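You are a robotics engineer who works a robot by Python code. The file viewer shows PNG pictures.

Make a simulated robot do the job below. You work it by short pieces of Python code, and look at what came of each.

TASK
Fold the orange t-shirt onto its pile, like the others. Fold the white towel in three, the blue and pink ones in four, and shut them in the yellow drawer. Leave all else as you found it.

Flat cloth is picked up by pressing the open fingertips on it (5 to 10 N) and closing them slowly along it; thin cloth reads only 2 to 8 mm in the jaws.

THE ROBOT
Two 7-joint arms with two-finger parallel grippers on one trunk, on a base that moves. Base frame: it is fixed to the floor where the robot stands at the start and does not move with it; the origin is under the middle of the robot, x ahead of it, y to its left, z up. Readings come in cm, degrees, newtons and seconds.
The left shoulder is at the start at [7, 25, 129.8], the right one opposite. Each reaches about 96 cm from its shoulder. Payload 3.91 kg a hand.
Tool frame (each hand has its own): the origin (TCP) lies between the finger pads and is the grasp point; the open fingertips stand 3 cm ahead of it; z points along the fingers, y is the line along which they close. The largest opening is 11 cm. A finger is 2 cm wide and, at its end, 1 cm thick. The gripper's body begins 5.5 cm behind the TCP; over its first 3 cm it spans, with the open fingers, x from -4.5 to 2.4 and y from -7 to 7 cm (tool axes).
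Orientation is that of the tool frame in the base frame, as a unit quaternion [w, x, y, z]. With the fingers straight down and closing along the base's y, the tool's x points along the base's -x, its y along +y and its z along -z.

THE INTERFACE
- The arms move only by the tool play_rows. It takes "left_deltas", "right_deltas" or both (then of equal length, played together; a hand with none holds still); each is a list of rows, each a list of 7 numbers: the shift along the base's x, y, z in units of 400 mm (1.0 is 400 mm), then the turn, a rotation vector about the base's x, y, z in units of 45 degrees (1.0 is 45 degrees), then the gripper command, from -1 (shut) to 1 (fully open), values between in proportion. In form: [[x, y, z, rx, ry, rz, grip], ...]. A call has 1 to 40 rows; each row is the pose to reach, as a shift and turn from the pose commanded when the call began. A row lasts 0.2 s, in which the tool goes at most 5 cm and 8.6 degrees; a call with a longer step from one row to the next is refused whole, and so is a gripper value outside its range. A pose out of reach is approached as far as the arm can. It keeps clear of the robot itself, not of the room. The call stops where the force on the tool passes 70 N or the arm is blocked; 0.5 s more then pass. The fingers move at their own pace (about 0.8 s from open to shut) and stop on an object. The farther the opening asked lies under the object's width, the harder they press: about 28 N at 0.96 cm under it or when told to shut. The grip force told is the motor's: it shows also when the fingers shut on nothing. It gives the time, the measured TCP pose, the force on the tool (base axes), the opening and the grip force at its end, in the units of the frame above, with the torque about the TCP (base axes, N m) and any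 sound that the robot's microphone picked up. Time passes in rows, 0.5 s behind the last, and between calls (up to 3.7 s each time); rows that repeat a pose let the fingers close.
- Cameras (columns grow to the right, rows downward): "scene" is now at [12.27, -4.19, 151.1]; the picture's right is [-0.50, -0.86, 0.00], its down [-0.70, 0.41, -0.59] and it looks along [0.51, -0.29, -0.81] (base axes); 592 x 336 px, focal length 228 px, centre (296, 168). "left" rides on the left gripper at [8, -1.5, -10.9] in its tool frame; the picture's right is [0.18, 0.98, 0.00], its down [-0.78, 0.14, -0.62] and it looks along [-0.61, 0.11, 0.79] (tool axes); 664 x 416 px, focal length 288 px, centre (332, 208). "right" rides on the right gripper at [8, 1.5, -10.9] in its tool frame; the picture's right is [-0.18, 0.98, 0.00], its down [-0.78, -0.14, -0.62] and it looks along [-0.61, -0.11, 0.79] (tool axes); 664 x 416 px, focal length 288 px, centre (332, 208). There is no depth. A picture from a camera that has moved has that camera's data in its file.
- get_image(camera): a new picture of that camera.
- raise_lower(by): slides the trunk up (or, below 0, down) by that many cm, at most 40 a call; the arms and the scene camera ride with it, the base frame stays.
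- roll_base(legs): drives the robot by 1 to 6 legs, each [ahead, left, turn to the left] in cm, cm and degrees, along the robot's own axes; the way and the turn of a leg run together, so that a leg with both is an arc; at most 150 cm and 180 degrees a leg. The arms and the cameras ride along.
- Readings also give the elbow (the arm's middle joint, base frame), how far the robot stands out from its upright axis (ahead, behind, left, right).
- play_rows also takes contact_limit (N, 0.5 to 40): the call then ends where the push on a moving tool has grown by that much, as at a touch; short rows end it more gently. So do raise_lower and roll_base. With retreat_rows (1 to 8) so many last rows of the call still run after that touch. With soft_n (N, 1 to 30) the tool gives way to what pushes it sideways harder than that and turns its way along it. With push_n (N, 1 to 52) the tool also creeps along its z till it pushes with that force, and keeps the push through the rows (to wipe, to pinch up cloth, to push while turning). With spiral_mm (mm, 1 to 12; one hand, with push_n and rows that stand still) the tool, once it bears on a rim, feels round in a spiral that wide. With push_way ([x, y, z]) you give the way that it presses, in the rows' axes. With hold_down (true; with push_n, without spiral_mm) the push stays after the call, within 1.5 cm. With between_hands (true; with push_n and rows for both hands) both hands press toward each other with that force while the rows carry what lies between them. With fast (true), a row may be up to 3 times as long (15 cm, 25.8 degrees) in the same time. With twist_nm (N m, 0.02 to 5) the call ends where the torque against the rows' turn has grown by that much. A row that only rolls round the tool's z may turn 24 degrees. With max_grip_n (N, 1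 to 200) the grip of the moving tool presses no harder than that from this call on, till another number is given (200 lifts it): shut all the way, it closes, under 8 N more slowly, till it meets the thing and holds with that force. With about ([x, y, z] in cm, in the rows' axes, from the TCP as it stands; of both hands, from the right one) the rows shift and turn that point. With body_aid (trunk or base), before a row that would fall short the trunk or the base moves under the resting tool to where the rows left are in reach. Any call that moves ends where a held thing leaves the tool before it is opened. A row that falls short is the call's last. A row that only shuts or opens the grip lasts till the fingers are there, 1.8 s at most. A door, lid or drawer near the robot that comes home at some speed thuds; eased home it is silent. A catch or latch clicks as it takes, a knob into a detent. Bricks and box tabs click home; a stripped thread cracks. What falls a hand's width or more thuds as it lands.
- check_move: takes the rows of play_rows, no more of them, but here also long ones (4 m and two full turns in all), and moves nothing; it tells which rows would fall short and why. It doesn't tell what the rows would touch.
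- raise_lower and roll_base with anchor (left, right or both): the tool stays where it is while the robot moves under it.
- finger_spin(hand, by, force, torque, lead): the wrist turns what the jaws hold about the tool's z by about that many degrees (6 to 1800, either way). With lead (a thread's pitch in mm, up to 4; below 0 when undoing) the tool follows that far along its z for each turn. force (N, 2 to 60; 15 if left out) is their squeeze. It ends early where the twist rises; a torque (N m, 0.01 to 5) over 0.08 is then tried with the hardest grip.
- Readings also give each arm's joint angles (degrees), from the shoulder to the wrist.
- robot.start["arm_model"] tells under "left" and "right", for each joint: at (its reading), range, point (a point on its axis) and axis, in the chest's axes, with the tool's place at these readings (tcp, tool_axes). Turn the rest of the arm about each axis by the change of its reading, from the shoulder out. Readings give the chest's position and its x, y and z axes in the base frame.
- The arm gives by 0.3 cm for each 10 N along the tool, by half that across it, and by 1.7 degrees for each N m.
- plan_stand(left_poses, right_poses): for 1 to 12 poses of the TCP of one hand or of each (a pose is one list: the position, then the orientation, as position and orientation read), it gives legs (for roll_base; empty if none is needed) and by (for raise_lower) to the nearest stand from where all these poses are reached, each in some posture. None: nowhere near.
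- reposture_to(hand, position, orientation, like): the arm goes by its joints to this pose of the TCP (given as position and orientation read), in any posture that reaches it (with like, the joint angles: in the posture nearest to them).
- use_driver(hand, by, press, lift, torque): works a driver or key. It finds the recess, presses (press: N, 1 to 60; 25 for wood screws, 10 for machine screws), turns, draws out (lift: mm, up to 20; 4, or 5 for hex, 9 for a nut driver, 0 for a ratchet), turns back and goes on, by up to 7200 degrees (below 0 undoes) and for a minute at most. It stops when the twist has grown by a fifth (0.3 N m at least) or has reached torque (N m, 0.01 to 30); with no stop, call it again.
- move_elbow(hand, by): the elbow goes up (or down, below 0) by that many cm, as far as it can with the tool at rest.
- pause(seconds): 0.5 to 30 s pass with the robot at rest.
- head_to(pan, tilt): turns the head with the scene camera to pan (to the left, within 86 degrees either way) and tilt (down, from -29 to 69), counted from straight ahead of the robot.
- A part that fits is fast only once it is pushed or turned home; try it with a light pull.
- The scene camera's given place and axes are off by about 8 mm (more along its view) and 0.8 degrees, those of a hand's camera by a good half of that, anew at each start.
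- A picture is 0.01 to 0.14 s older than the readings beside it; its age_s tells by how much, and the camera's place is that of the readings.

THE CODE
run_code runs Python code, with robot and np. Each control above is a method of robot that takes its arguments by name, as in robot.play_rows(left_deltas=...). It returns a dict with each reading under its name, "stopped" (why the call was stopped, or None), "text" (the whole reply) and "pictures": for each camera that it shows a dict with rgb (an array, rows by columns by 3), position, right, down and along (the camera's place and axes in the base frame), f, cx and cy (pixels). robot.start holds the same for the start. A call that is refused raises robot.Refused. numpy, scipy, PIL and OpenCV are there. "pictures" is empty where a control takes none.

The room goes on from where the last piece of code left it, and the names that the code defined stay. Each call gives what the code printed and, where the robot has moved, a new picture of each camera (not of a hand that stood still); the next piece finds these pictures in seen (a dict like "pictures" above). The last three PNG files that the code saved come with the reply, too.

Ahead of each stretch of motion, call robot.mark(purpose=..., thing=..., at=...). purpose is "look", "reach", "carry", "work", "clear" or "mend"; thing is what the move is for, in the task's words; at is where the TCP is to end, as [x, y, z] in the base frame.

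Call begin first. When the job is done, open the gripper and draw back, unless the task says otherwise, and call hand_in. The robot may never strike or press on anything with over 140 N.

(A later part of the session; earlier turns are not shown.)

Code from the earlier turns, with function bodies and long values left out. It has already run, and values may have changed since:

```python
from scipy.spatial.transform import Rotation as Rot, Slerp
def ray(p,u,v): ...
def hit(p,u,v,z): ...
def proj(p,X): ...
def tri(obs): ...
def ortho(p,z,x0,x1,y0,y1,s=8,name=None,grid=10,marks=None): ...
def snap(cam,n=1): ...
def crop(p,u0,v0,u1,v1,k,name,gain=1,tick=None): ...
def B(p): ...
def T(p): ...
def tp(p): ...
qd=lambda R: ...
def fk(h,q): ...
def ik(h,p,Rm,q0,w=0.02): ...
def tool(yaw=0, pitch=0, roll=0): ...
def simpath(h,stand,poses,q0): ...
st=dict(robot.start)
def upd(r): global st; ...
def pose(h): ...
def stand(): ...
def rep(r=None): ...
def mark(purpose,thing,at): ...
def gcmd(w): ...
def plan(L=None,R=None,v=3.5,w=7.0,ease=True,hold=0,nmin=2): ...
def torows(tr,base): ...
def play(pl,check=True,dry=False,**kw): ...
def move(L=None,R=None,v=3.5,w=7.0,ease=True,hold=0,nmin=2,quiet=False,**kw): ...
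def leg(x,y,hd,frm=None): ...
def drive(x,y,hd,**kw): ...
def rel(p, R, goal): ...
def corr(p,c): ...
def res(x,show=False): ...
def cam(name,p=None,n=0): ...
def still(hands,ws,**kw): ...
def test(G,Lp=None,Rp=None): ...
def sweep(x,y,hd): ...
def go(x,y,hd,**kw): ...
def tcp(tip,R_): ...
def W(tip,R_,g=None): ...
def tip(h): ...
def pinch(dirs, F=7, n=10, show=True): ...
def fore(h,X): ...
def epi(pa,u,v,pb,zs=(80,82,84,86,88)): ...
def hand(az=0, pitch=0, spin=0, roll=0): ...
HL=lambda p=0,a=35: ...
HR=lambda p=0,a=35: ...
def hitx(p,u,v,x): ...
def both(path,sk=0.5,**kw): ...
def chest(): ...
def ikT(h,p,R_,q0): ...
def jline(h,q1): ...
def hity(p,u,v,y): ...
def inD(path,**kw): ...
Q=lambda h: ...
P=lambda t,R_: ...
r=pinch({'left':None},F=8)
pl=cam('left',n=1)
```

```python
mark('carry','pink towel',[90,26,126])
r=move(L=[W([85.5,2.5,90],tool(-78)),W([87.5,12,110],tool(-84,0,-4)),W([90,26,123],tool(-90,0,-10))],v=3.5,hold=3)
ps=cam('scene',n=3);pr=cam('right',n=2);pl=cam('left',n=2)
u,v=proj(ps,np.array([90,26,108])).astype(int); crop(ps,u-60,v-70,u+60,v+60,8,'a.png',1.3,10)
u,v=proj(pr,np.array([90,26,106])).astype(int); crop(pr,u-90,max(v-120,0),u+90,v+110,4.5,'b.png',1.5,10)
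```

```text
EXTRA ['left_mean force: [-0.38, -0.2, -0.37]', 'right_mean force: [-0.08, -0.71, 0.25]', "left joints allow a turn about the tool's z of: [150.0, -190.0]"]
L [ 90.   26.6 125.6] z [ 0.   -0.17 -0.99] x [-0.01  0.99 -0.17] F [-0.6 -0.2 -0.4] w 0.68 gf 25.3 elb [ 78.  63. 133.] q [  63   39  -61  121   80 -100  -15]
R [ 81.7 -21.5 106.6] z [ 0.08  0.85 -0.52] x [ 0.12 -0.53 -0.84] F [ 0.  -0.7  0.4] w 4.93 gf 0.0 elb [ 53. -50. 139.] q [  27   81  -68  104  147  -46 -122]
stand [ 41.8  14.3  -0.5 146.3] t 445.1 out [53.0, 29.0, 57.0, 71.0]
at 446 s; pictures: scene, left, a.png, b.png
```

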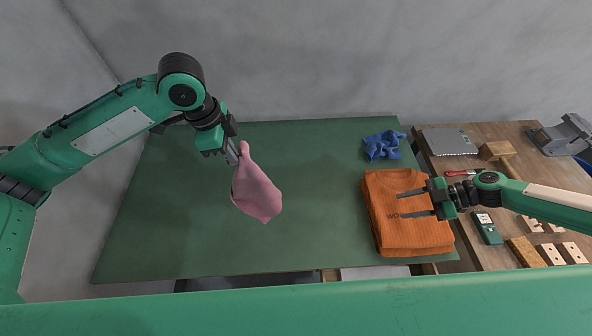

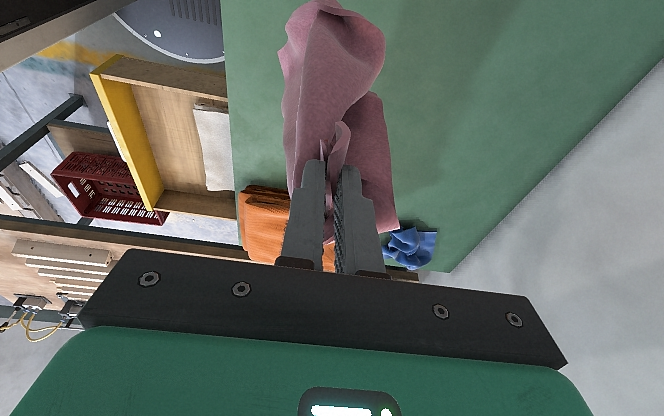

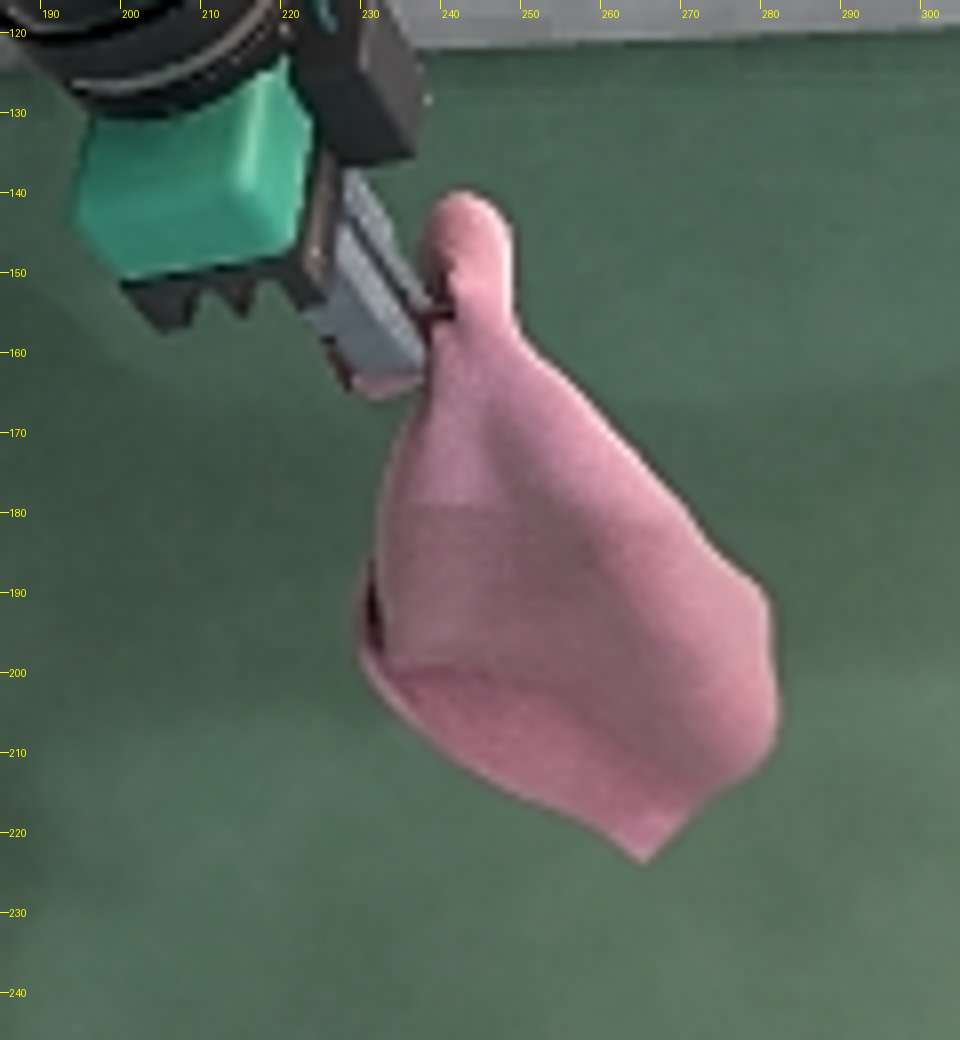

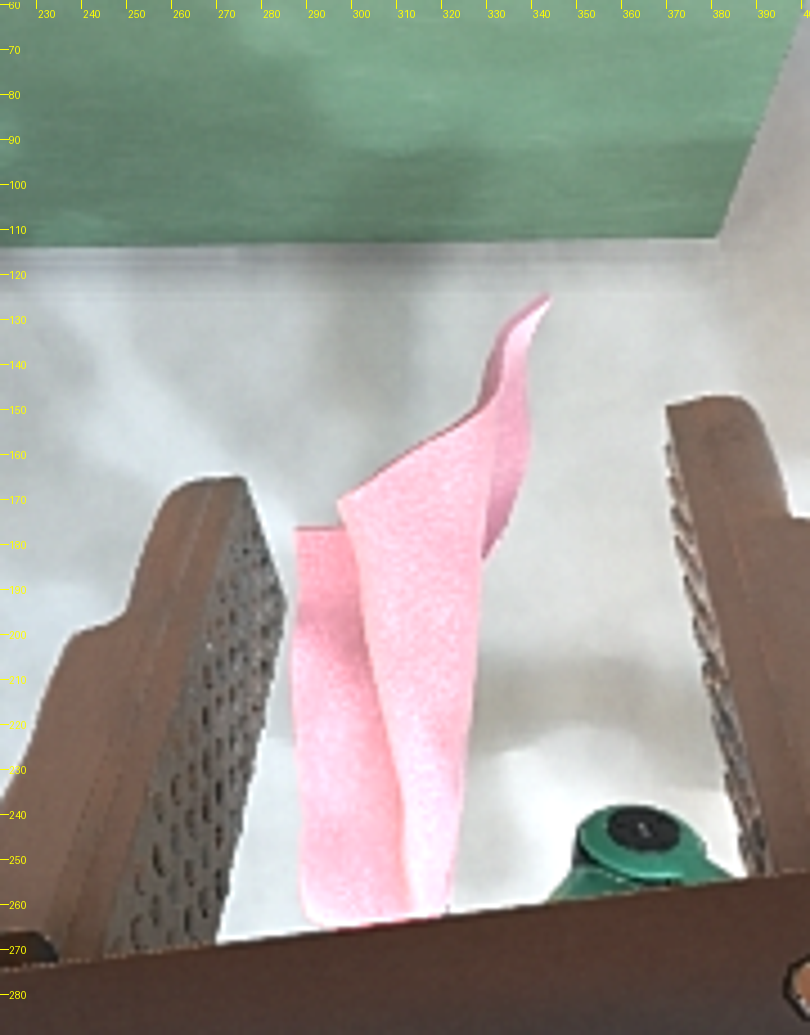

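```python
print('C',tri([(ps,265.5,224),(pr,344,124)]))
print('D',tri([(ps,280.5,190),(pr,297,170)]), tri([(pl,398,228),(pr,297,170)]))
for y in (12,16,20,24,28,32,36): 
    X=hity(pr,297,170,y); X2=hity(pr,287,176,y); print(y,X.round(1),proj(ps,X).round(0),proj(pl,X).round(0),'|',X2.round(1),proj(ps,X2).round(0),proj(pl,X2).round(0))
crop(pl,250,0,430,280,3.6,'a.png',1.5,10)
```

```text
C (array([82.97629025, 21.56826843, 95.49473929]), [array([-0. , -0.2]), array([ 0.3, -0.1])])
D (array([ 90.77888749,  15.93590126, 104.01795877]), [array([ 0.1, -1.2]), array([ 1.8, -1. ])]) (array([ 95.57476269,  11.89251686, 108.28872893]), [array([-40., -36.]), array([-31.1,  24.8])])
12 [ 90.2  12.  104.3] [293. 189.] [318. 164.] | [ 91.9  12.  105.2] [293. 183.] [331. 171.]
16 [ 91.1  16.  104.2] [280. 188.] [330. 140.] | [ 93.   16.  105.2] [280. 181.] [345. 147.]
20 [ 92.   20.  104.1] [268. 186.] [344. 111.] | [ 94.   20.  105.2] [267. 179.] [361. 120.]
24 [ 92.9  24.  104. ] [255. 185.] [360.  78.] | [ 95.   24.  105.2] [255. 177.] [381.  87.]
28 [ 93.8  28.  104. ] [243. 183.] [380.  37.] | [ 96.   28.  105.2] [242. 175.] [405.  47.]
32 [ 94.6  32.  103.9] [230. 182.] [405. -12.] | [ 97.1  32.  105.2] [230. 173.] [435.  -2.]
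36 [ 95.5  36.  103.8] [218. 180.] [435. -75.] | [ 98.1  36.  105.2] [218. 171.] [472. -64.]
at 446 s; pictures: a.png
```

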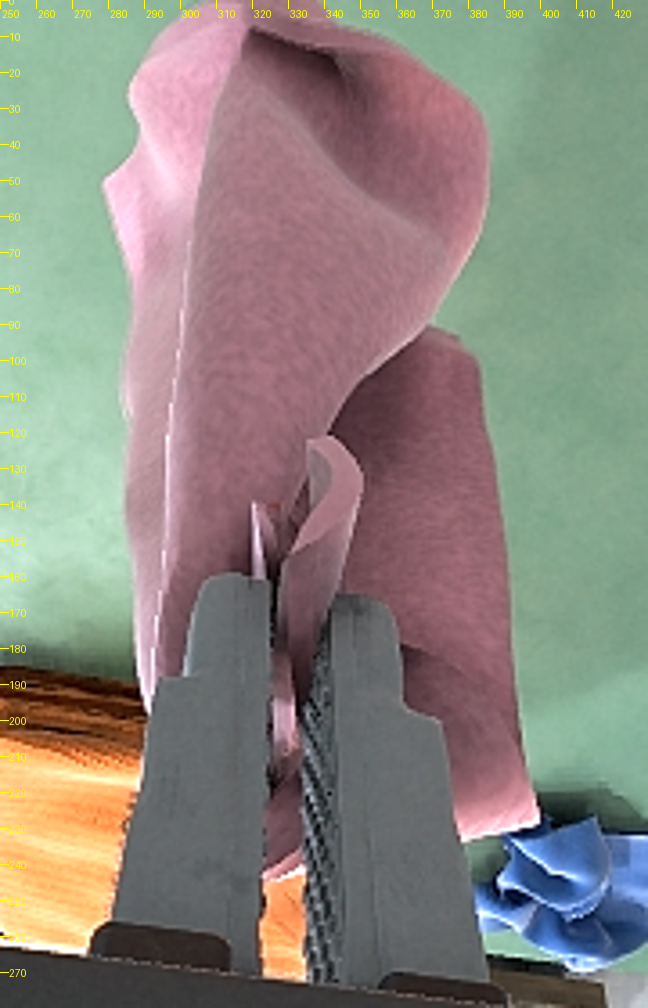

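```python
Rh=hand(-20,45,-180)
o=simpath('left',list(stand()),[P([90,26,124],tool(-130,10,-15)),P([91,25,126],hand(-20,25,-150)),P([92,24,127],Rh)],Q('left'))
mark('work','pink towel',tcp([92,24,127],Rh))
r=move(L=[W([91,25,125],hand(-20,22,-125)),W([92,24,127],Rh)],R=[W([80,-14,106],tool(90,8,65),5),W([78,-8,107],tool(90,10,72),5)],w=6,hold=4)
ps=cam('scene',n=3);pr=cam('right',n=2);pl=cam('left',n=2)
u,v=proj(ps,np.array([92,24,112])).astype(int); crop(ps,u-60,v-70,u+60,v+60,8,'a.png',1.3,10)
u,v=proj(pr,np.array([92,24,110])).astype(int); crop(pr,u-100,max(v-130,0),u+100,v+110,4.2,'b.png',1.3,10)
```

```text
left [ 89.  27. 127.] err 0.0 [ 64.  44. -63. 126.  74. -91. -56.] elbow [ 76.  66. 134.]
left [ 90.  25. 129.] err 0.0 [ 73.  41. -72. 131.  61. -93. -85.] elbow [ 79.  64. 138.]
left [ 90.  25. 129.] err 0.0 [  74.   45.  -81.  139.   38.  -83. -107.] elbow [ 77.  66. 139.]
EXTRA ['left_mean force: [-2.33, -0.54, -0.09]', 'right_mean force: [0.17, -0.36, 0.14]', "left joints allow a turn about the tool's z of: [120.0, -290.0]", "right joints allow a turn about the tool's z of: [310.0, -70.0]"]
L [ 89.9  24.8 129.1] z [ 0.66 -0.25 -0.71] x [ 0.66 -0.24  0.71] F [-2.3 -0.8 -0.2] w 0.65 gf 23.6 elb [ 78.  66. 140.] q [  76   46  -84  141   38  -83 -105]
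R [ 77.8 -10.8 107.9] z [ 0.05  0.95 -0.31] x [ 0.16 -0.31 -0.94] F [ 0.3 -0.4  0.1] w 4.93 gf 0.1 elb [ 54. -49. 135.] q [  21   75  -68  112  156  -41 -131]
stand [ 41.8  14.3  -0.5 146.4] t 450.9 out [51.0, 29.0, 59.0, 71.0]
at 451 s; pictures: scene, right, left, a.png, b.png
```

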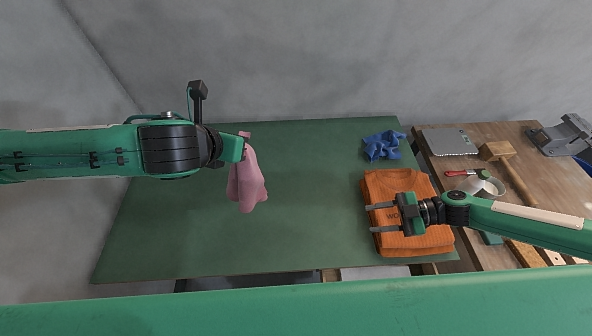

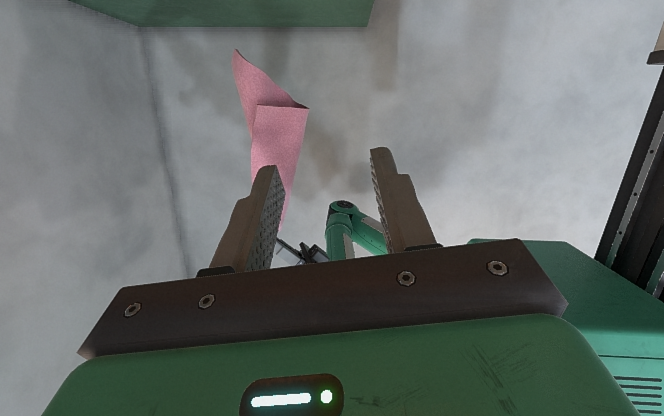

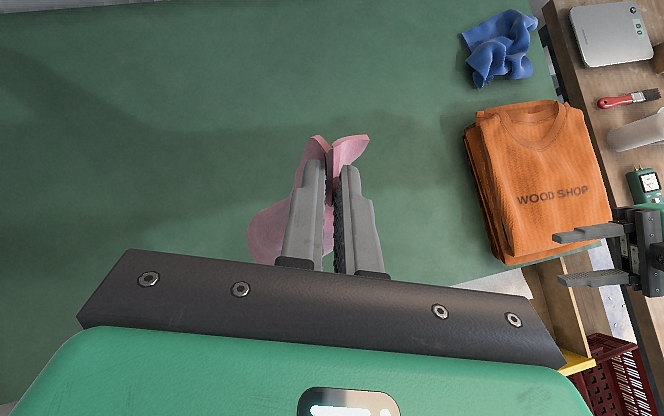

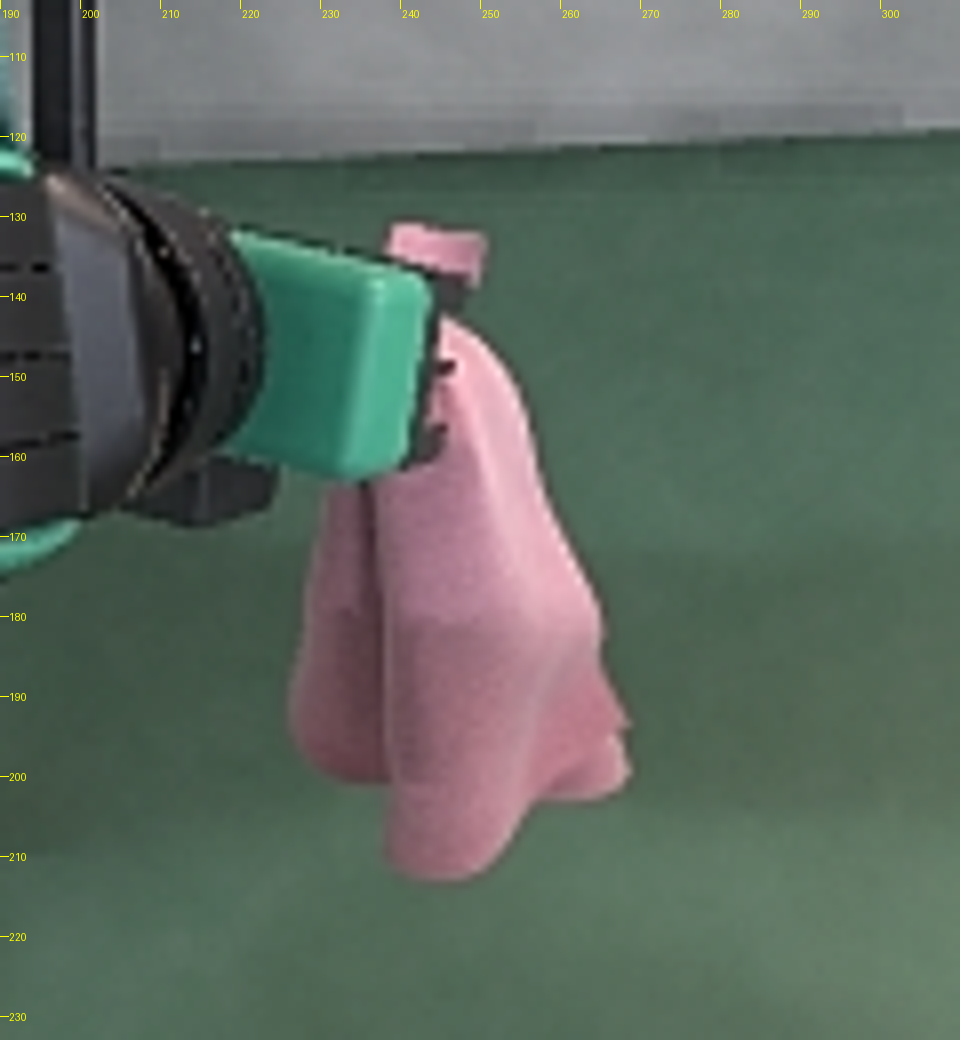

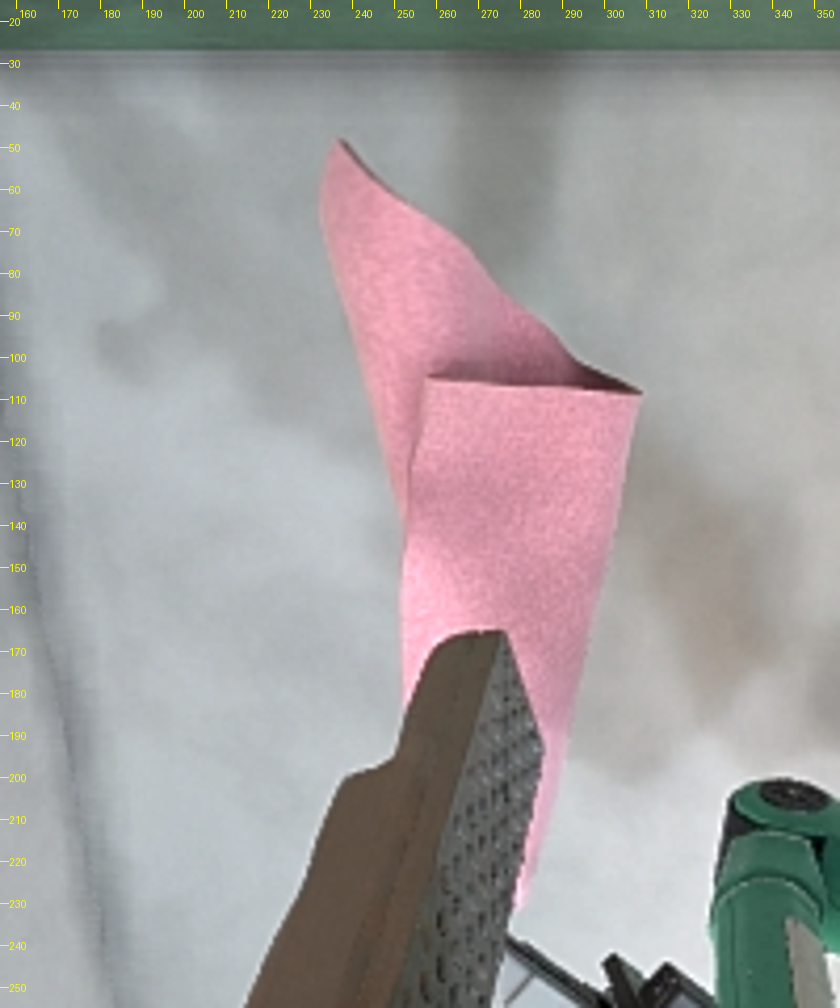

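```python
for nm,(u,v) in dict(D=(258,104),C=(237,48),F=(309,108),E=(252,150)).items():
    print(nm,[(y,hity(pr,u,v,y).round(1).tolist(),proj(ps,hity(pr,u,v,y)).round(0).tolist()) for y in (17,19,21,23,25,27)])
ps=cam('scene',n=6);crop(ps,220,160,280,220,16,'a.png',1.4,5)
```

```text
D [(17, [88.9, 17.0, 103.5], [278.0, 195.0]), (19, [89.5, 19.0, 103.5], [271.0, 194.0]), (21, [90.2, 21.0, 103.5], [265.0, 192.0]), (23, [90.8, 23.0, 103.5], [258.0, 191.0]), (25, [91.4, 25.0, 103.6], [252.0, 190.0]), (27, [92.0, 27.0, 103.6], [246.0, 188.0])]
C [(17, [91.0, 17.0, 96.9], [279.0, 199.0]), (19, [91.7, 19.0, 96.5], [273.0, 198.0]), (21, [92.4, 21.0, 96.2], [267.0, 197.0]), (23, [93.1, 23.0, 95.9], [262.0, 196.0]), (25, [93.8, 25.0, 95.6], [256.0, 195.0]), (27, [94.5, 27.0, 95.2], [250.0, 194.0])]
F [(17, [82.1, 17.0, 104.1], [278.0, 215.0]), (19, [82.4, 19.0, 104.1], [271.0, 215.0]), (21, [82.6, 21.0, 104.1], [264.0, 214.0]), (23, [82.9, 23.0, 104.2], [257.0, 214.0]), (25, [83.2, 25.0, 104.2], [250.0, 213.0]), (27, [83.4, 27.0, 104.2], [244.0, 213.0])]
E [(17, [90.4, 17.0, 109.6], [276.0, 181.0]), (19, [91.1, 19.0, 109.9], [269.0, 179.0]), (21, [91.7, 21.0, 110.3], [262.0, 177.0]), (23, [92.4, 23.0, 110.6], [255.0, 175.0]), (25, [93.1, 25.0, 110.9], [248.0, 172.0]), (27, [93.8, 27.0, 111.2], [241.0, 170.0])]
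at 454 s; pictures: a.png
```

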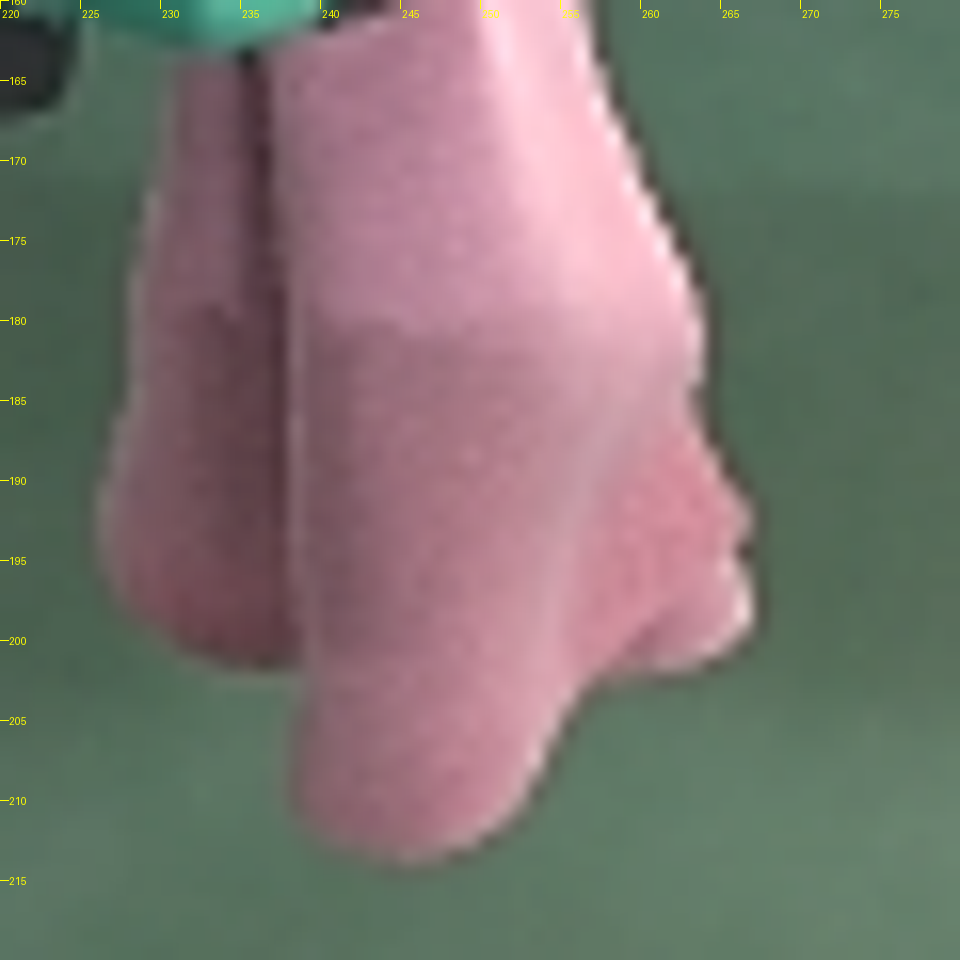

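```python
Rh=hand(-68,45,-180); Rg=hand(98,108,0); dz=Rg.apply([0,0,1]); Dest=np.array([86,22.9,107.5]); pre=Dest+[0,0,1]-8*dz
o=simpath('left',list(stand()),[P([90,24,131],Rh)],Q('left'))
o=simpath('right',list(stand()),[P([82,3,106],hand(92,92,0)),P(pre,Rg),P(pre+11*dz,Rg)],Q('right'))
```

```text
left [ 89.  26. 133.] err 0.6 [ 124.   53. -129.  132.   90.  -24. -170.] elbow [ 71.  70. 159.]
right [ 82.   0. 106.] err 0.0 [  23.   52.  -67.   96.  162.  -53. -126.] elbow [ 59. -41. 123.]
right [ 87.  13. 105.] err 0.0 [  26.   28.  -64.   76.  162.  -66. -125.] elbow [ 65. -28. 114.]
right [ 86.  23. 108.] err 0.0 [  28.   20.  -67.   80.  159.  -54. -123.] elbow [ 67. -23. 113.]
at 454 s; pictures: none, as the robot has not moved
```

```python
def simmove(L=None,R=None,every=3,**kw):
    pl_=plan(L,R,**kw)
    for h,rows in pl_.items():
        q=Q(h); c,Rb=chest(); out=[]
        for i,(p,R_,g) in enumerate(rows):
            q,e=ikT(h,p,R_,q)
            if i%every==0 or i==len(rows)-1: print(h,i,p.round(0),'err %.1f'%e,q.round(0),'elb',(Rb.apply(fk(h,q)[2][3])+c).round(0))
Rh=hand(-55,40,-180); Rg=hand(111,108,0); dz=Rg.apply([0,0,1])
Dest=np.array([92,20,128])+Rot.from_euler('z',-35,degrees=True).apply([-2,-3.6,-23.5]); pre=Dest+[0,0,1]-8*dz; print(Dest)
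simmove(L=[W([92,20,128],Rh)],R=[W([84,0,104],hand(98,92,0)),W(pre,Rg),W(pre+11*dz,Rg)])
```

```text
[ 88.29682074  18.19820551 104.5       ]
left 0 [ 90.  25. 129.] err 0.0 [  76.   46.  -83.  139.   39.  -80. -107.] elb [ 77.  66. 140.]
left 3 [ 91.  22. 130.] err 0.0 [  79.   47.  -83.  135.   51.  -67. -127.] elb [ 77.  67. 141.]
left 6 [ 91.  22. 130.] err 0.0 [  81.   49.  -83.  130.   66.  -59. -148.] elb [ 77.  68. 142.]
left 9 [ 91.  22. 130.] err 0.0 [  81.   49.  -83.  130.   66.  -59. -148.] elb [ 77.  68. 142.]
left 12 [ 91.  22. 130.] err 0.0 [  81.   49.  -83.  130.   66.  -59. -148.] elb [ 77.  68. 142.]
left 14 [ 91.  22. 130.] err 0.0 [  81.   49.  -83.  130.   66.  -59. -148.] elb [ 77.  68. 142.]
right 0 [ 78. -11. 108.] err 0.0 [  23.   73.  -68.  110.  156.  -43. -130.] elb [ 54. -48. 134.]
right 3 [ 81.  -7. 105.] err 0.0 [  25.   61.  -69.   98.  158.  -55. -127.] elb [ 58. -45. 128.]
right 6 [ 85.  -2. 104.] err 0.0 [  30.   46.  -70.   82.  161.  -68. -125.] elb [ 63. -38. 122.]
right 9 [ 92.   7. 102.] err 0.0 [  36.   25.  -71.   56.  162.  -87. -123.] elb [ 71. -26. 117.]
right 12 [ 90.  15. 104.] err 0.0 [  36.   19.  -71.   59.  161.  -81. -122.] elb [ 71. -22. 116.]
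right 14 [ 88.  18. 106.] err 0.0 [  35.   19.  -72.   65.  161.  -75. -121.] elb [ 71. -22. 115.]
at 454 s; pictures: none, as the robot has not moved
```

```python
mark('reach','pink towel',tcp(pre,Rg))
r=move(L=[W([92,20,128],Rh)],R=[W([85,1,104],hand(98,92,0),4.5),W(pre,Rg,4.5)],w=6,hold=5)
ps=cam('scene',n=3);pr=cam('right',n=2);pl=cam('left',n=2)
u,v=proj(ps,Dest).astype(int); crop(ps,u-50,v-50,u+50,v+40,10,'a.png',1.3,5)
u,v=proj(pr,Dest).astype(int);print(u,v); crop(pr,200,20,460,280,3.8,'b.png',1.3,10)
```

```text
EXTRA ['left_mean force: [-1.5, -0.37, 0.02]', 'right_mean force: [-0.66, -0.39, 0.17]', "left joints allow a turn about the tool's z of: [30.0, -360.0]", "right joints allow a turn about the tool's z of: [290.0, -60.0]"]
L [ 90.8  21.6 130.2] z [ 0.37 -0.52 -0.77] x [ 0.44 -0.63  0.64] F [-1.6 -0.7  0.2] w 0.65 gf 24.0 elb [ 77.  68. 143.] q [  82   49  -84  132   65  -59 -146]
R [ 92.    8.4 102.1] z [-0.34  0.89  0.31] x [-0.11  0.29 -0.95] F [-0.6 -0.6  0.5] w 4.62 gf 0.0 elb [ 68. -22. 113.] q [  28   18  -49   55  144  -93 -115]
stand [ 41.8  14.3  -0.5 146.3] t 458.6 out [63.0, 29.0, 61.0, 45.0]
323 105
at 459 s; pictures: scene, right, left, a.png, b.png
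```

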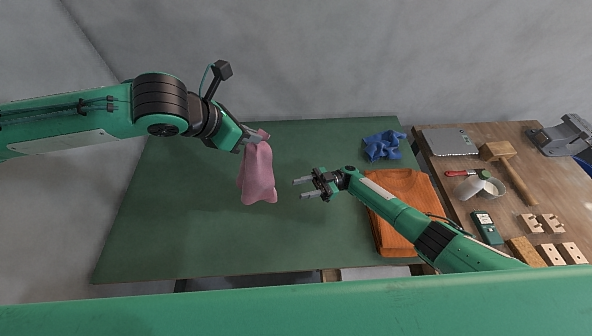

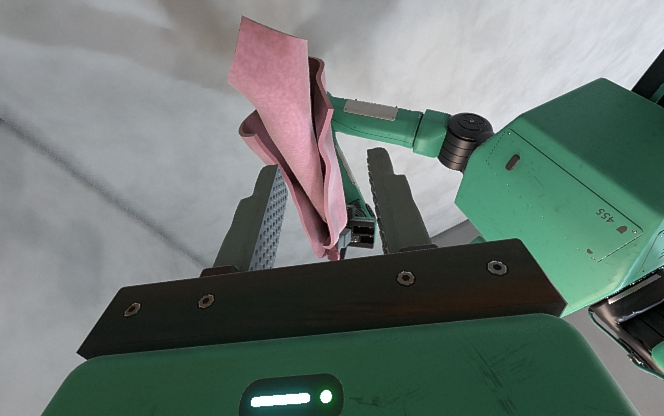

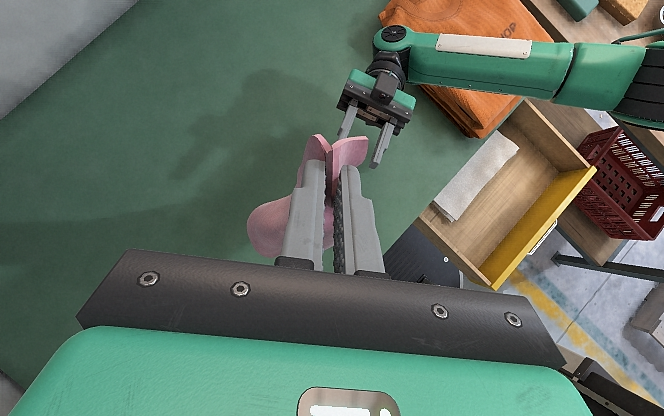

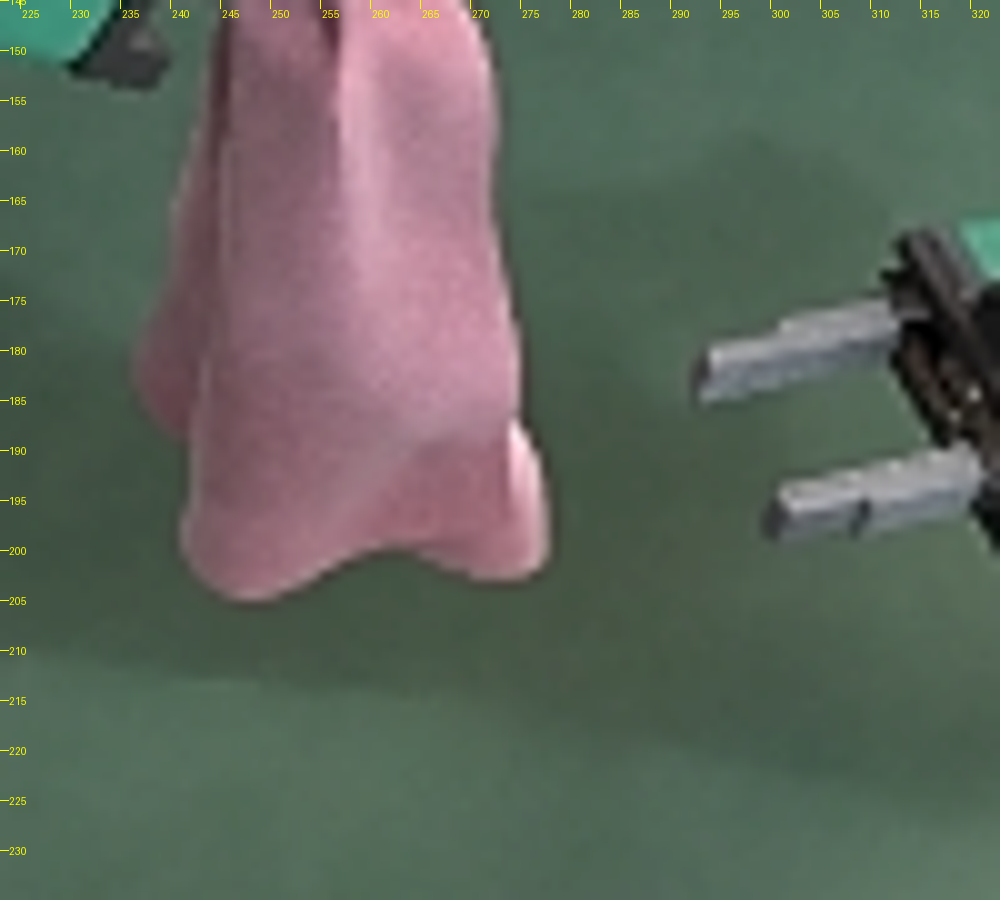

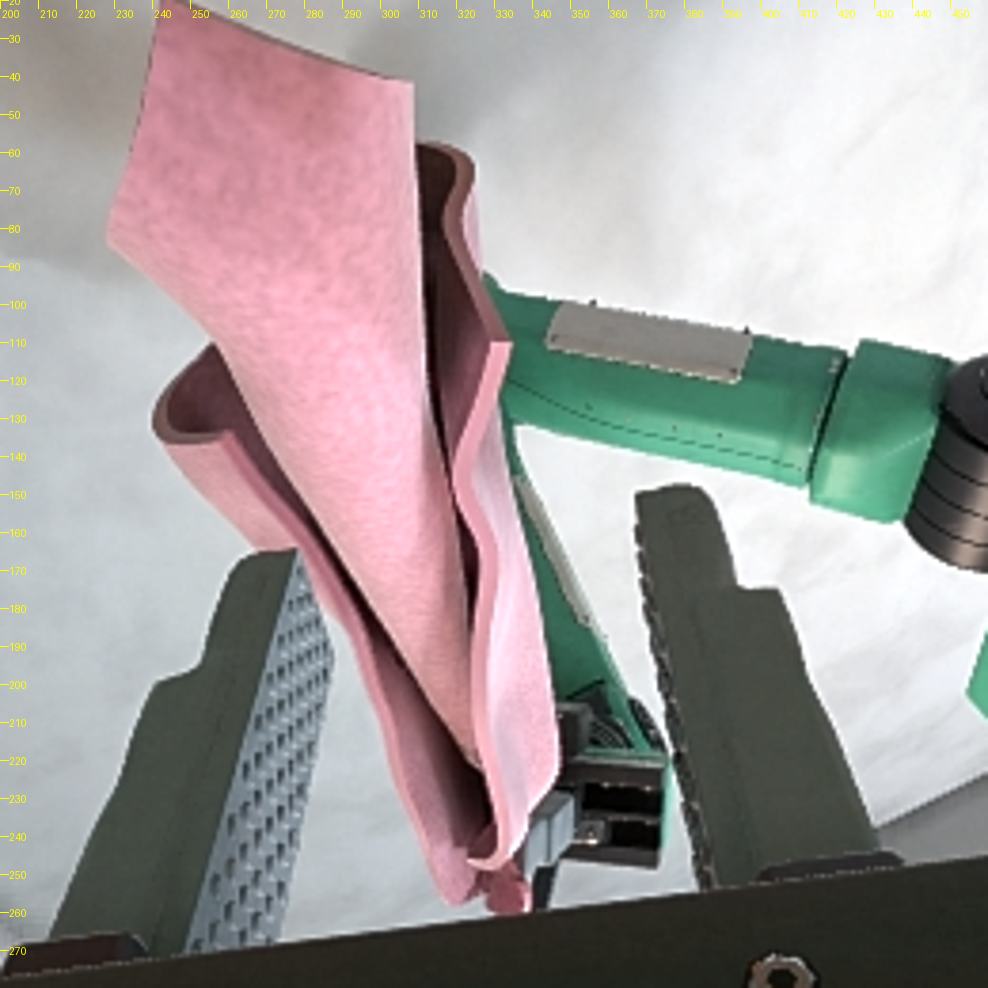

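```python
for uv in [(274.5,200),(274.5,198),(274.5,202)]: print(tri([(ps,*uv),(pr,331.5,110)]))
tp_=tip('right'); Rn=pose('right')[1]
loc=lambda X: Rn.inv().apply(X-tp_).round(1)
D,_=tri([(ps,274.5,200),(pr,331.5,110)]); print('D',D.round(1),loc(D))
def along(p,u,v,zt):
    d=ray(p,u,v); o=np.array(p['position']); n=Rn.apply([0,0,1]); return o+d*((zt-(o-tp_)@n)/(d@n))
for nm,(u,v) in dict(edge143=(320,143),bot75=(319,75),sheet110=(312,110),sheet143=(317,143),sheet60=(310,60)).items():
    print(nm,[(loc(along(pr,u,v,zt)).tolist(),proj(ps,along(pr,u,v,zt)).round(0).tolist()) for zt in (8,10,12,14)])
```

```text
(array([ 87.36728061,  17.97947684, 104.71265883]), [array([ 0.1, -1.8]), array([ 5. , -5.4])])
(array([ 87.6311271 ,  17.97235954, 104.85408794]), [array([ 0. , -0.8]), array([ 2.1, -2.3])])
(array([ 87.09950316,  17.98963628, 104.58141004]), [array([ 0.1, -2.8]), array([ 7.9, -8.4])])
D [ 87.4  18.  104.7] [0.8 0.9 7.9]
edge143 [([-2.0, -0.9, 8.0], [274.0, 188.0]), ([-2.9, -1.1, 10.0], [268.0, 187.0]), ([-3.8, -1.4, 12.0], [262.0, 186.0]), ([-4.8, -1.6, 14.0], [256.0, 184.0])]
bot75 [([3.0, 0.1, 8.0], [272.0, 200.0]), ([2.6, -0.1, 10.0], [266.0, 200.0]), ([2.1, -0.2, 12.0], [260.0, 200.0]), ([1.7, -0.4, 14.0], [254.0, 201.0])]
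sheet110 [([0.7, -0.9, 8.0], [272.0, 193.0]), ([0.1, -1.2, 10.0], [266.0, 193.0]), ([-0.6, -1.4, 12.0], [260.0, 192.0]), ([-1.3, -1.7, 14.0], [254.0, 191.0])]
sheet143 [([-2.0, -1.1, 8.0], [274.0, 187.0]), ([-2.9, -1.4, 10.0], [268.0, 186.0]), ([-3.8, -1.7, 12.0], [262.0, 185.0]), ([-4.7, -2.0, 14.0], [255.0, 184.0])]
sheet60 [([4.1, -0.3, 8.0], [271.0, 201.0]), ([3.7, -0.5, 10.0], [265.0, 201.0]), ([3.4, -0.7, 12.0], [259.0, 201.0]), ([3.0, -0.9, 14.0], [252.0, 202.0])]
at 459 s; pictures: none, as the robot has not moved
```

```python
g1=tp_+Rn.apply([-0.3,0.8,5.5]); g2=tp_+Rn.apply([-0.3,0.8,11.2])
mark('reach','pink towel',tcp(g2,Rn))
r=move(R=[W(g1,Rn,4.0),W(g2,Rn,4.0)],v=1.8)
pr=cam('right',n=1);ps=cam('scene',n=2)
crop(pr,200,40,460,280,4,'a.png',1.4,10)
u,v=proj(ps,D).astype(int); crop(ps,u-50,v-50,u+50,v+40,10,'b.png',1.3,5)
```

```text
EXTRA ["right joints allow a turn about the tool's z of: [290.0, -70.0]"]
L [ 90.9  21.6 130.3] z [ 0.37 -0.52 -0.77] x [ 0.44 -0.63  0.64] F [-1.5 -0.7  0. ] w 0.65 gf 24.7 elb [ 77.  68. 143.] q [  82   49  -84  132   65  -59 -146]
R [ 87.6  18.  105.8] z [-0.34  0.89  0.31] x [-0.11  0.29 -0.95] F [-0.5 -0.6  0.2] w 4.01 gf 0.1 elb [ 65. -20. 111.] q [  23   16  -50   70  140  -79 -110]
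stand [ 41.8  14.3  -0.5 146.3] t 461.4 out [58.0, 29.0, 61.0, 43.0]
at 462 s; pictures: scene, right, a.png, b.png
```

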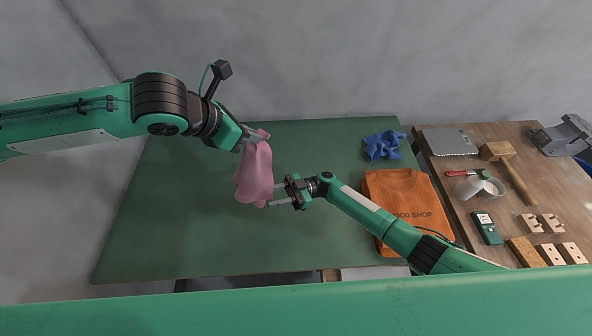

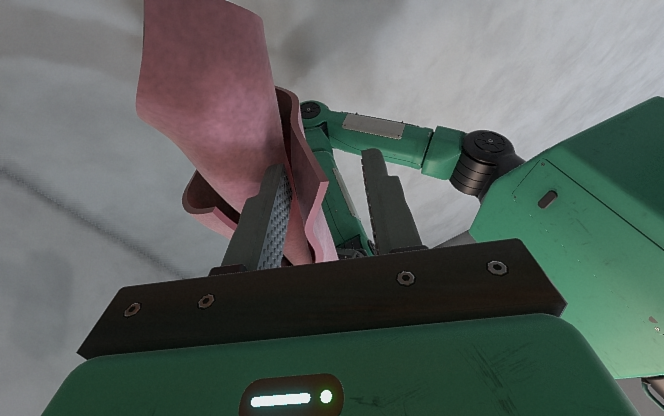

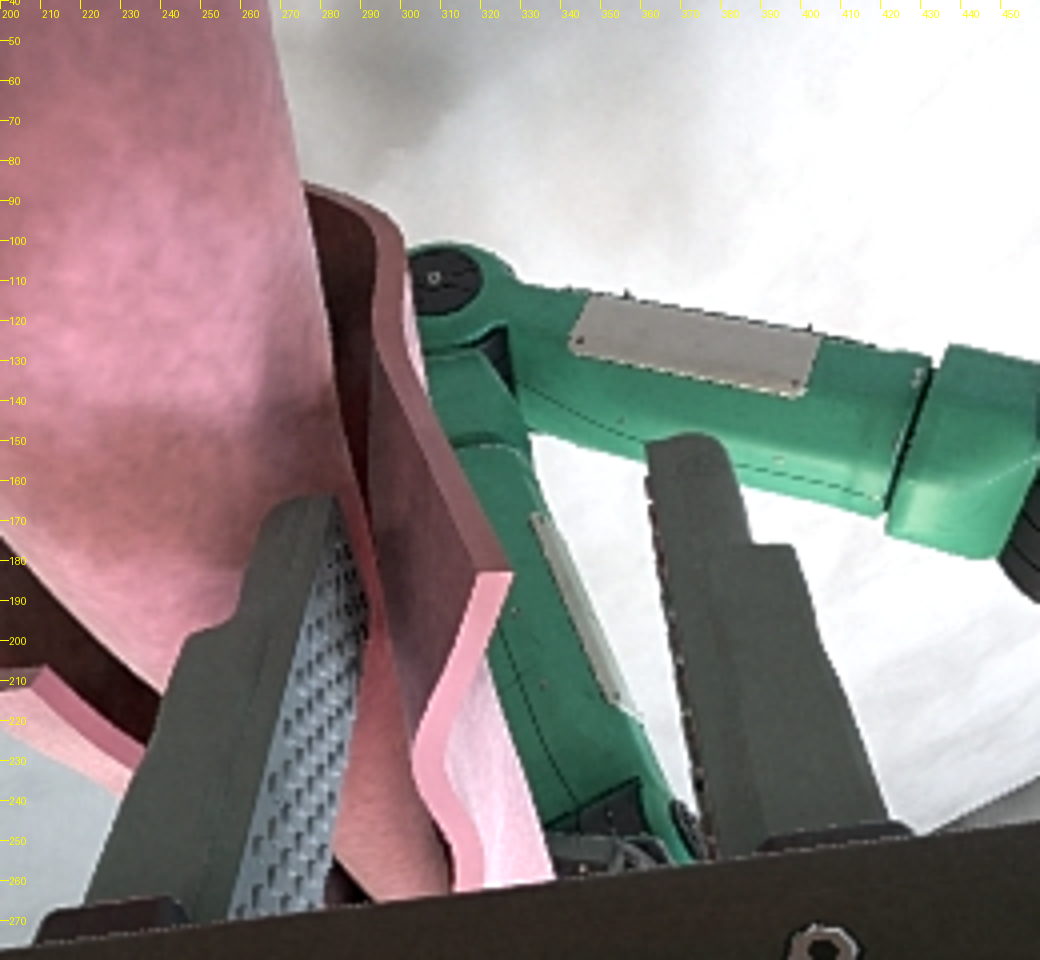

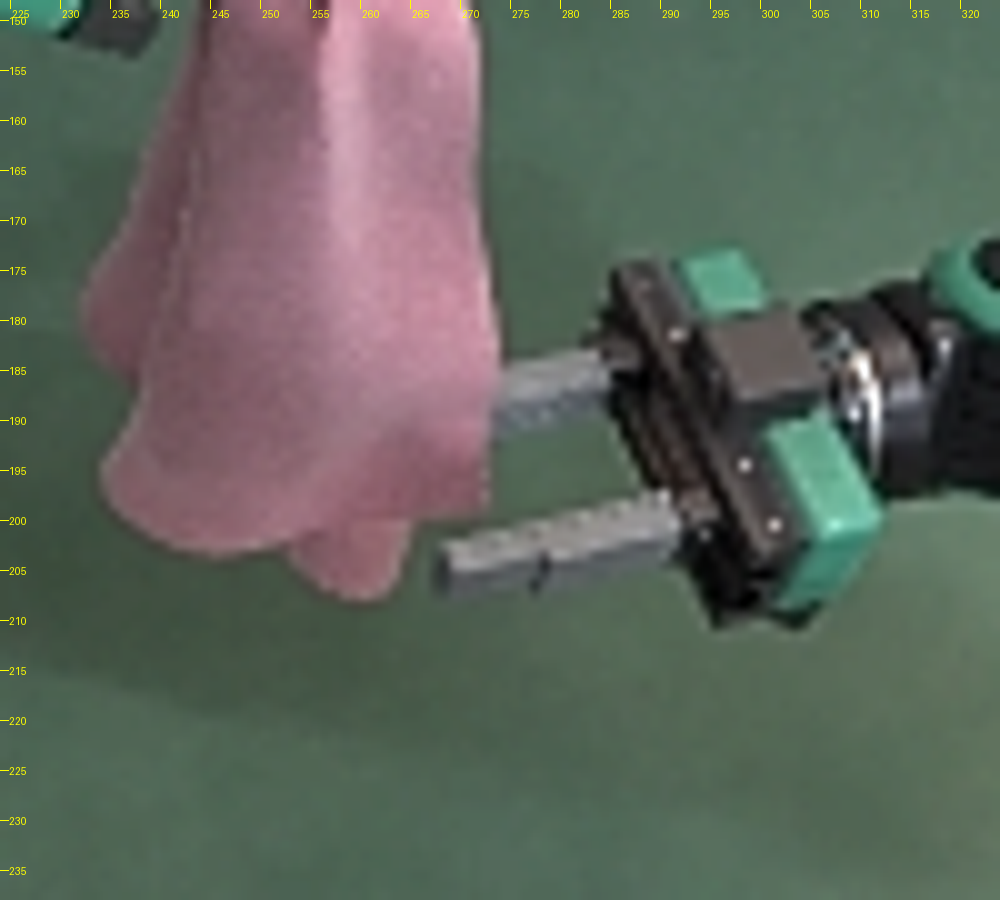

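```python
tp_=tip('right'); Rn=pose('right')[1]
for uv in [(272.7,198),(272.7,199.5),(272.7,196.5)]:
    X,e=tri([(ps,*uv),(pr,323.5,183)]); print(X.round(1),loc(X),e)
print(proj(ps,tp_+Rn.apply([0,2.5,0])), proj(pr,tp_+Rn.apply([1,2,0])),proj(pr,tp_+Rn.apply([1,-2,0])))
```

```text
[ 87.2  18.5 105.1] [ 0.9  0.1 -2.6] [array([-0.1,  0.2]), array([-0.7,  1. ])]
[ 87.   18.5 104.9] [ 1.1  0.3 -2.7] [array([ 0.2, -0.5]), array([ 2. , -2.9])]
[ 87.4  18.6 105.3] [ 0.6 -0.  -2.6] [array([-0.3,  0.9]), array([-3.1,  4.9])]
[267.87116625 205.24653078] [358.69387099 148.16241828] [283.82226208 160.82003197]
at 462 s; pictures: none, as the robot has not moved
```

```python
mark('work','pink towel',[90,12,118])
r=still(['right'],[2.5,1,0,0,0]); rep(r)
assert 0.1<st['right_grip_width']<0.6
r=move(L=[W([91.5,26,124],hand(-35,22,-125)),W([90,31.5,114],tool(-90,0,-8))],R=[W([88,15,110],hand(100,62,0)),W([90,13,117],tool(90,0,18))],w=6.5,hold=4)
ps=cam('scene',n=3);pr=cam('right',n=1);pl=cam('left',n=1)
u,v=proj(ps,np.array([90,22,108])).astype(int); crop(ps,u-70,v-60,u+70,v+60,7,'a.png',1.3,10)
```

```text
EXTRA ['left_mean force: [-1.63, -0.39, -0.06]', 'right_mean force: [-0.47, -0.54, 0.32]', "right joints allow a turn about the tool's z of: [290.0, -70.0]"]
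L [ 90.9  21.6 130.3] z [ 0.37 -0.52 -0.77] x [ 0.44 -0.63  0.64] F [-1.8 -0.5 -0.2] w 0.65 gf 24.2 elb [ 77.  68. 143.] q [  82   49  -84  132   65  -59 -146]
R [ 87.6  18.  105.8] z [-0.34  0.89  0.32] x [-0.11  0.3  -0.95] F [-0.2 -0.6  0.4] w 0.31 gf 27.5 elb [ 65. -20. 111.] q [  23   15  -50   70  140  -79 -110]
stand [ 41.8  14.3  -0.5 146.3] t 464.8 out [58.0, 29.0, 61.0, 43.0]
EXTRA ['left_mean force: [-0.44, -0.38, -0.28]', 'right_mean force: [0.26, -0.68, 0.18]', "left joints allow a turn about the tool's z of: [150.0, -200.0]", "right joints allow a turn about the tool's z of: [200.0, -160.0]"]
L [ 90.   31.9 116.9] z [ 0.   -0.13 -0.99] x [ 0.    0.99 -0.13] F [-0.3 -0.4 -0.5] w 0.65 gf 23.4 elb [ 75.  68. 135.] q [ 65  49 -78 120  75 -85 -21]
R [ 90.   12.  119.8] z [-0.    0.3  -0.95] x [ 0.   -0.95 -0.3 ] F [ 0.4 -0.6  0.3] w 0.31 gf 27.7 elb [ 82. -30. 133.] q [ 68  31 -78 115  76 -81  -9]
stand [ 41.8  14.3  -0.5 146.3] t 470.8 out [54.0, 29.0, 62.0, 51.0]
at 471 s; pictures: scene, right, left, a.png
```

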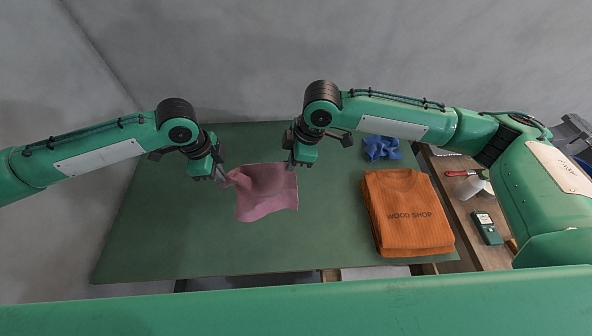

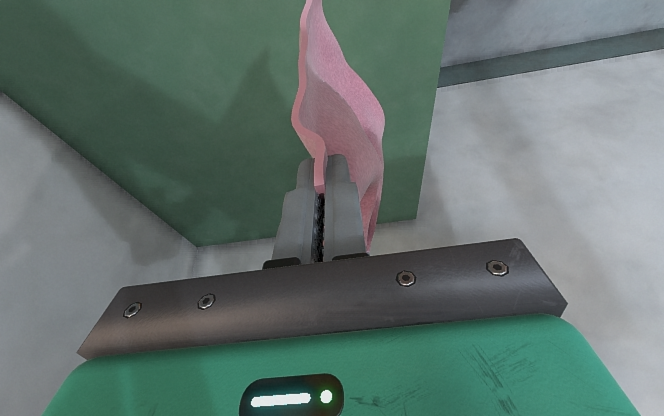

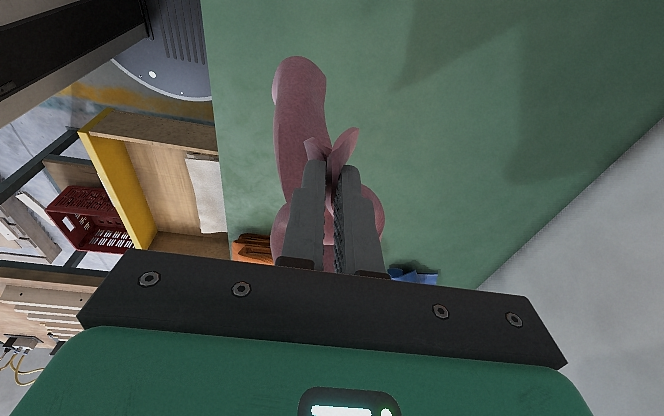

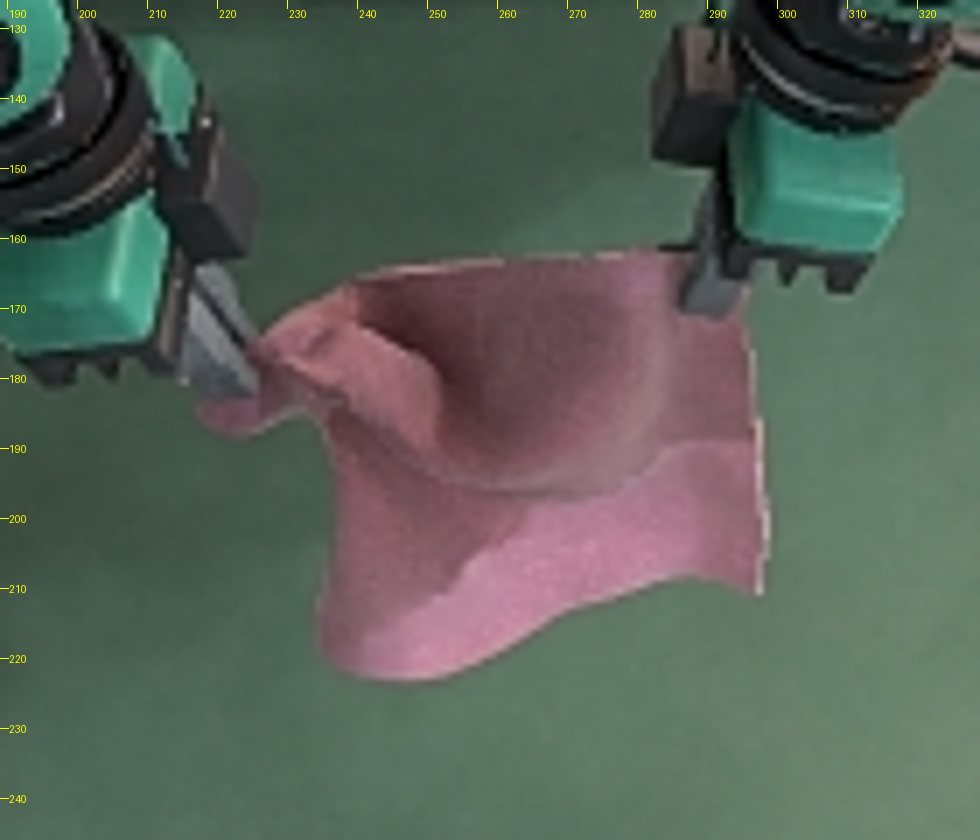

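```python
mark('work','pink towel',[90,11,119.8])
r=move(L=[W([90,33,114],tool(-90,0,-8))],R=[W([90,11.7,117],tool(90,0,18))],v=1.0,hold=3,nmin=4)
ps=cam('scene',n=3);pr=cam('right',n=1);pl=cam('left',n=1)
u,v=proj(ps,np.array([90,22,108])).astype(int); crop(ps,u-70,v-60,u+70,v+60,7,'a.png',1.3,10)
```

```text
EXTRA ['left_mean force: [-0.55, -0.35, -0.26]', 'right_mean force: [0.2, -0.53, -0.06]', "left joints allow a turn about the tool's z of: [150.0, -210.0]", "right joints allow a turn about the tool's z of: [200.0, -160.0]"]
L [ 90.   33.4 117. ] z [ 0.   -0.14 -0.99] x [ 0.    0.99 -0.14] F [-0.3 -0.5 -0.1] w 0.65 gf 23.9 elb [ 73.  69. 136.] q [ 65  52 -77 121  76 -84 -23]
R [ 90.   10.8 119.9] z [ 0.    0.31 -0.95] x [ 0.   -0.95 -0.31] F [ 0.3 -0.4  0.1] w 0.31 gf 28.1 elb [ 81. -31. 134.] q [ 67  33 -77 116  76 -80 -11]
stand [ 41.8  14.3  -0.5 146.3] t 472.8 out [54.0, 29.0, 63.0, 53.0]
at 473 s; pictures: scene, right, left, a.png
```

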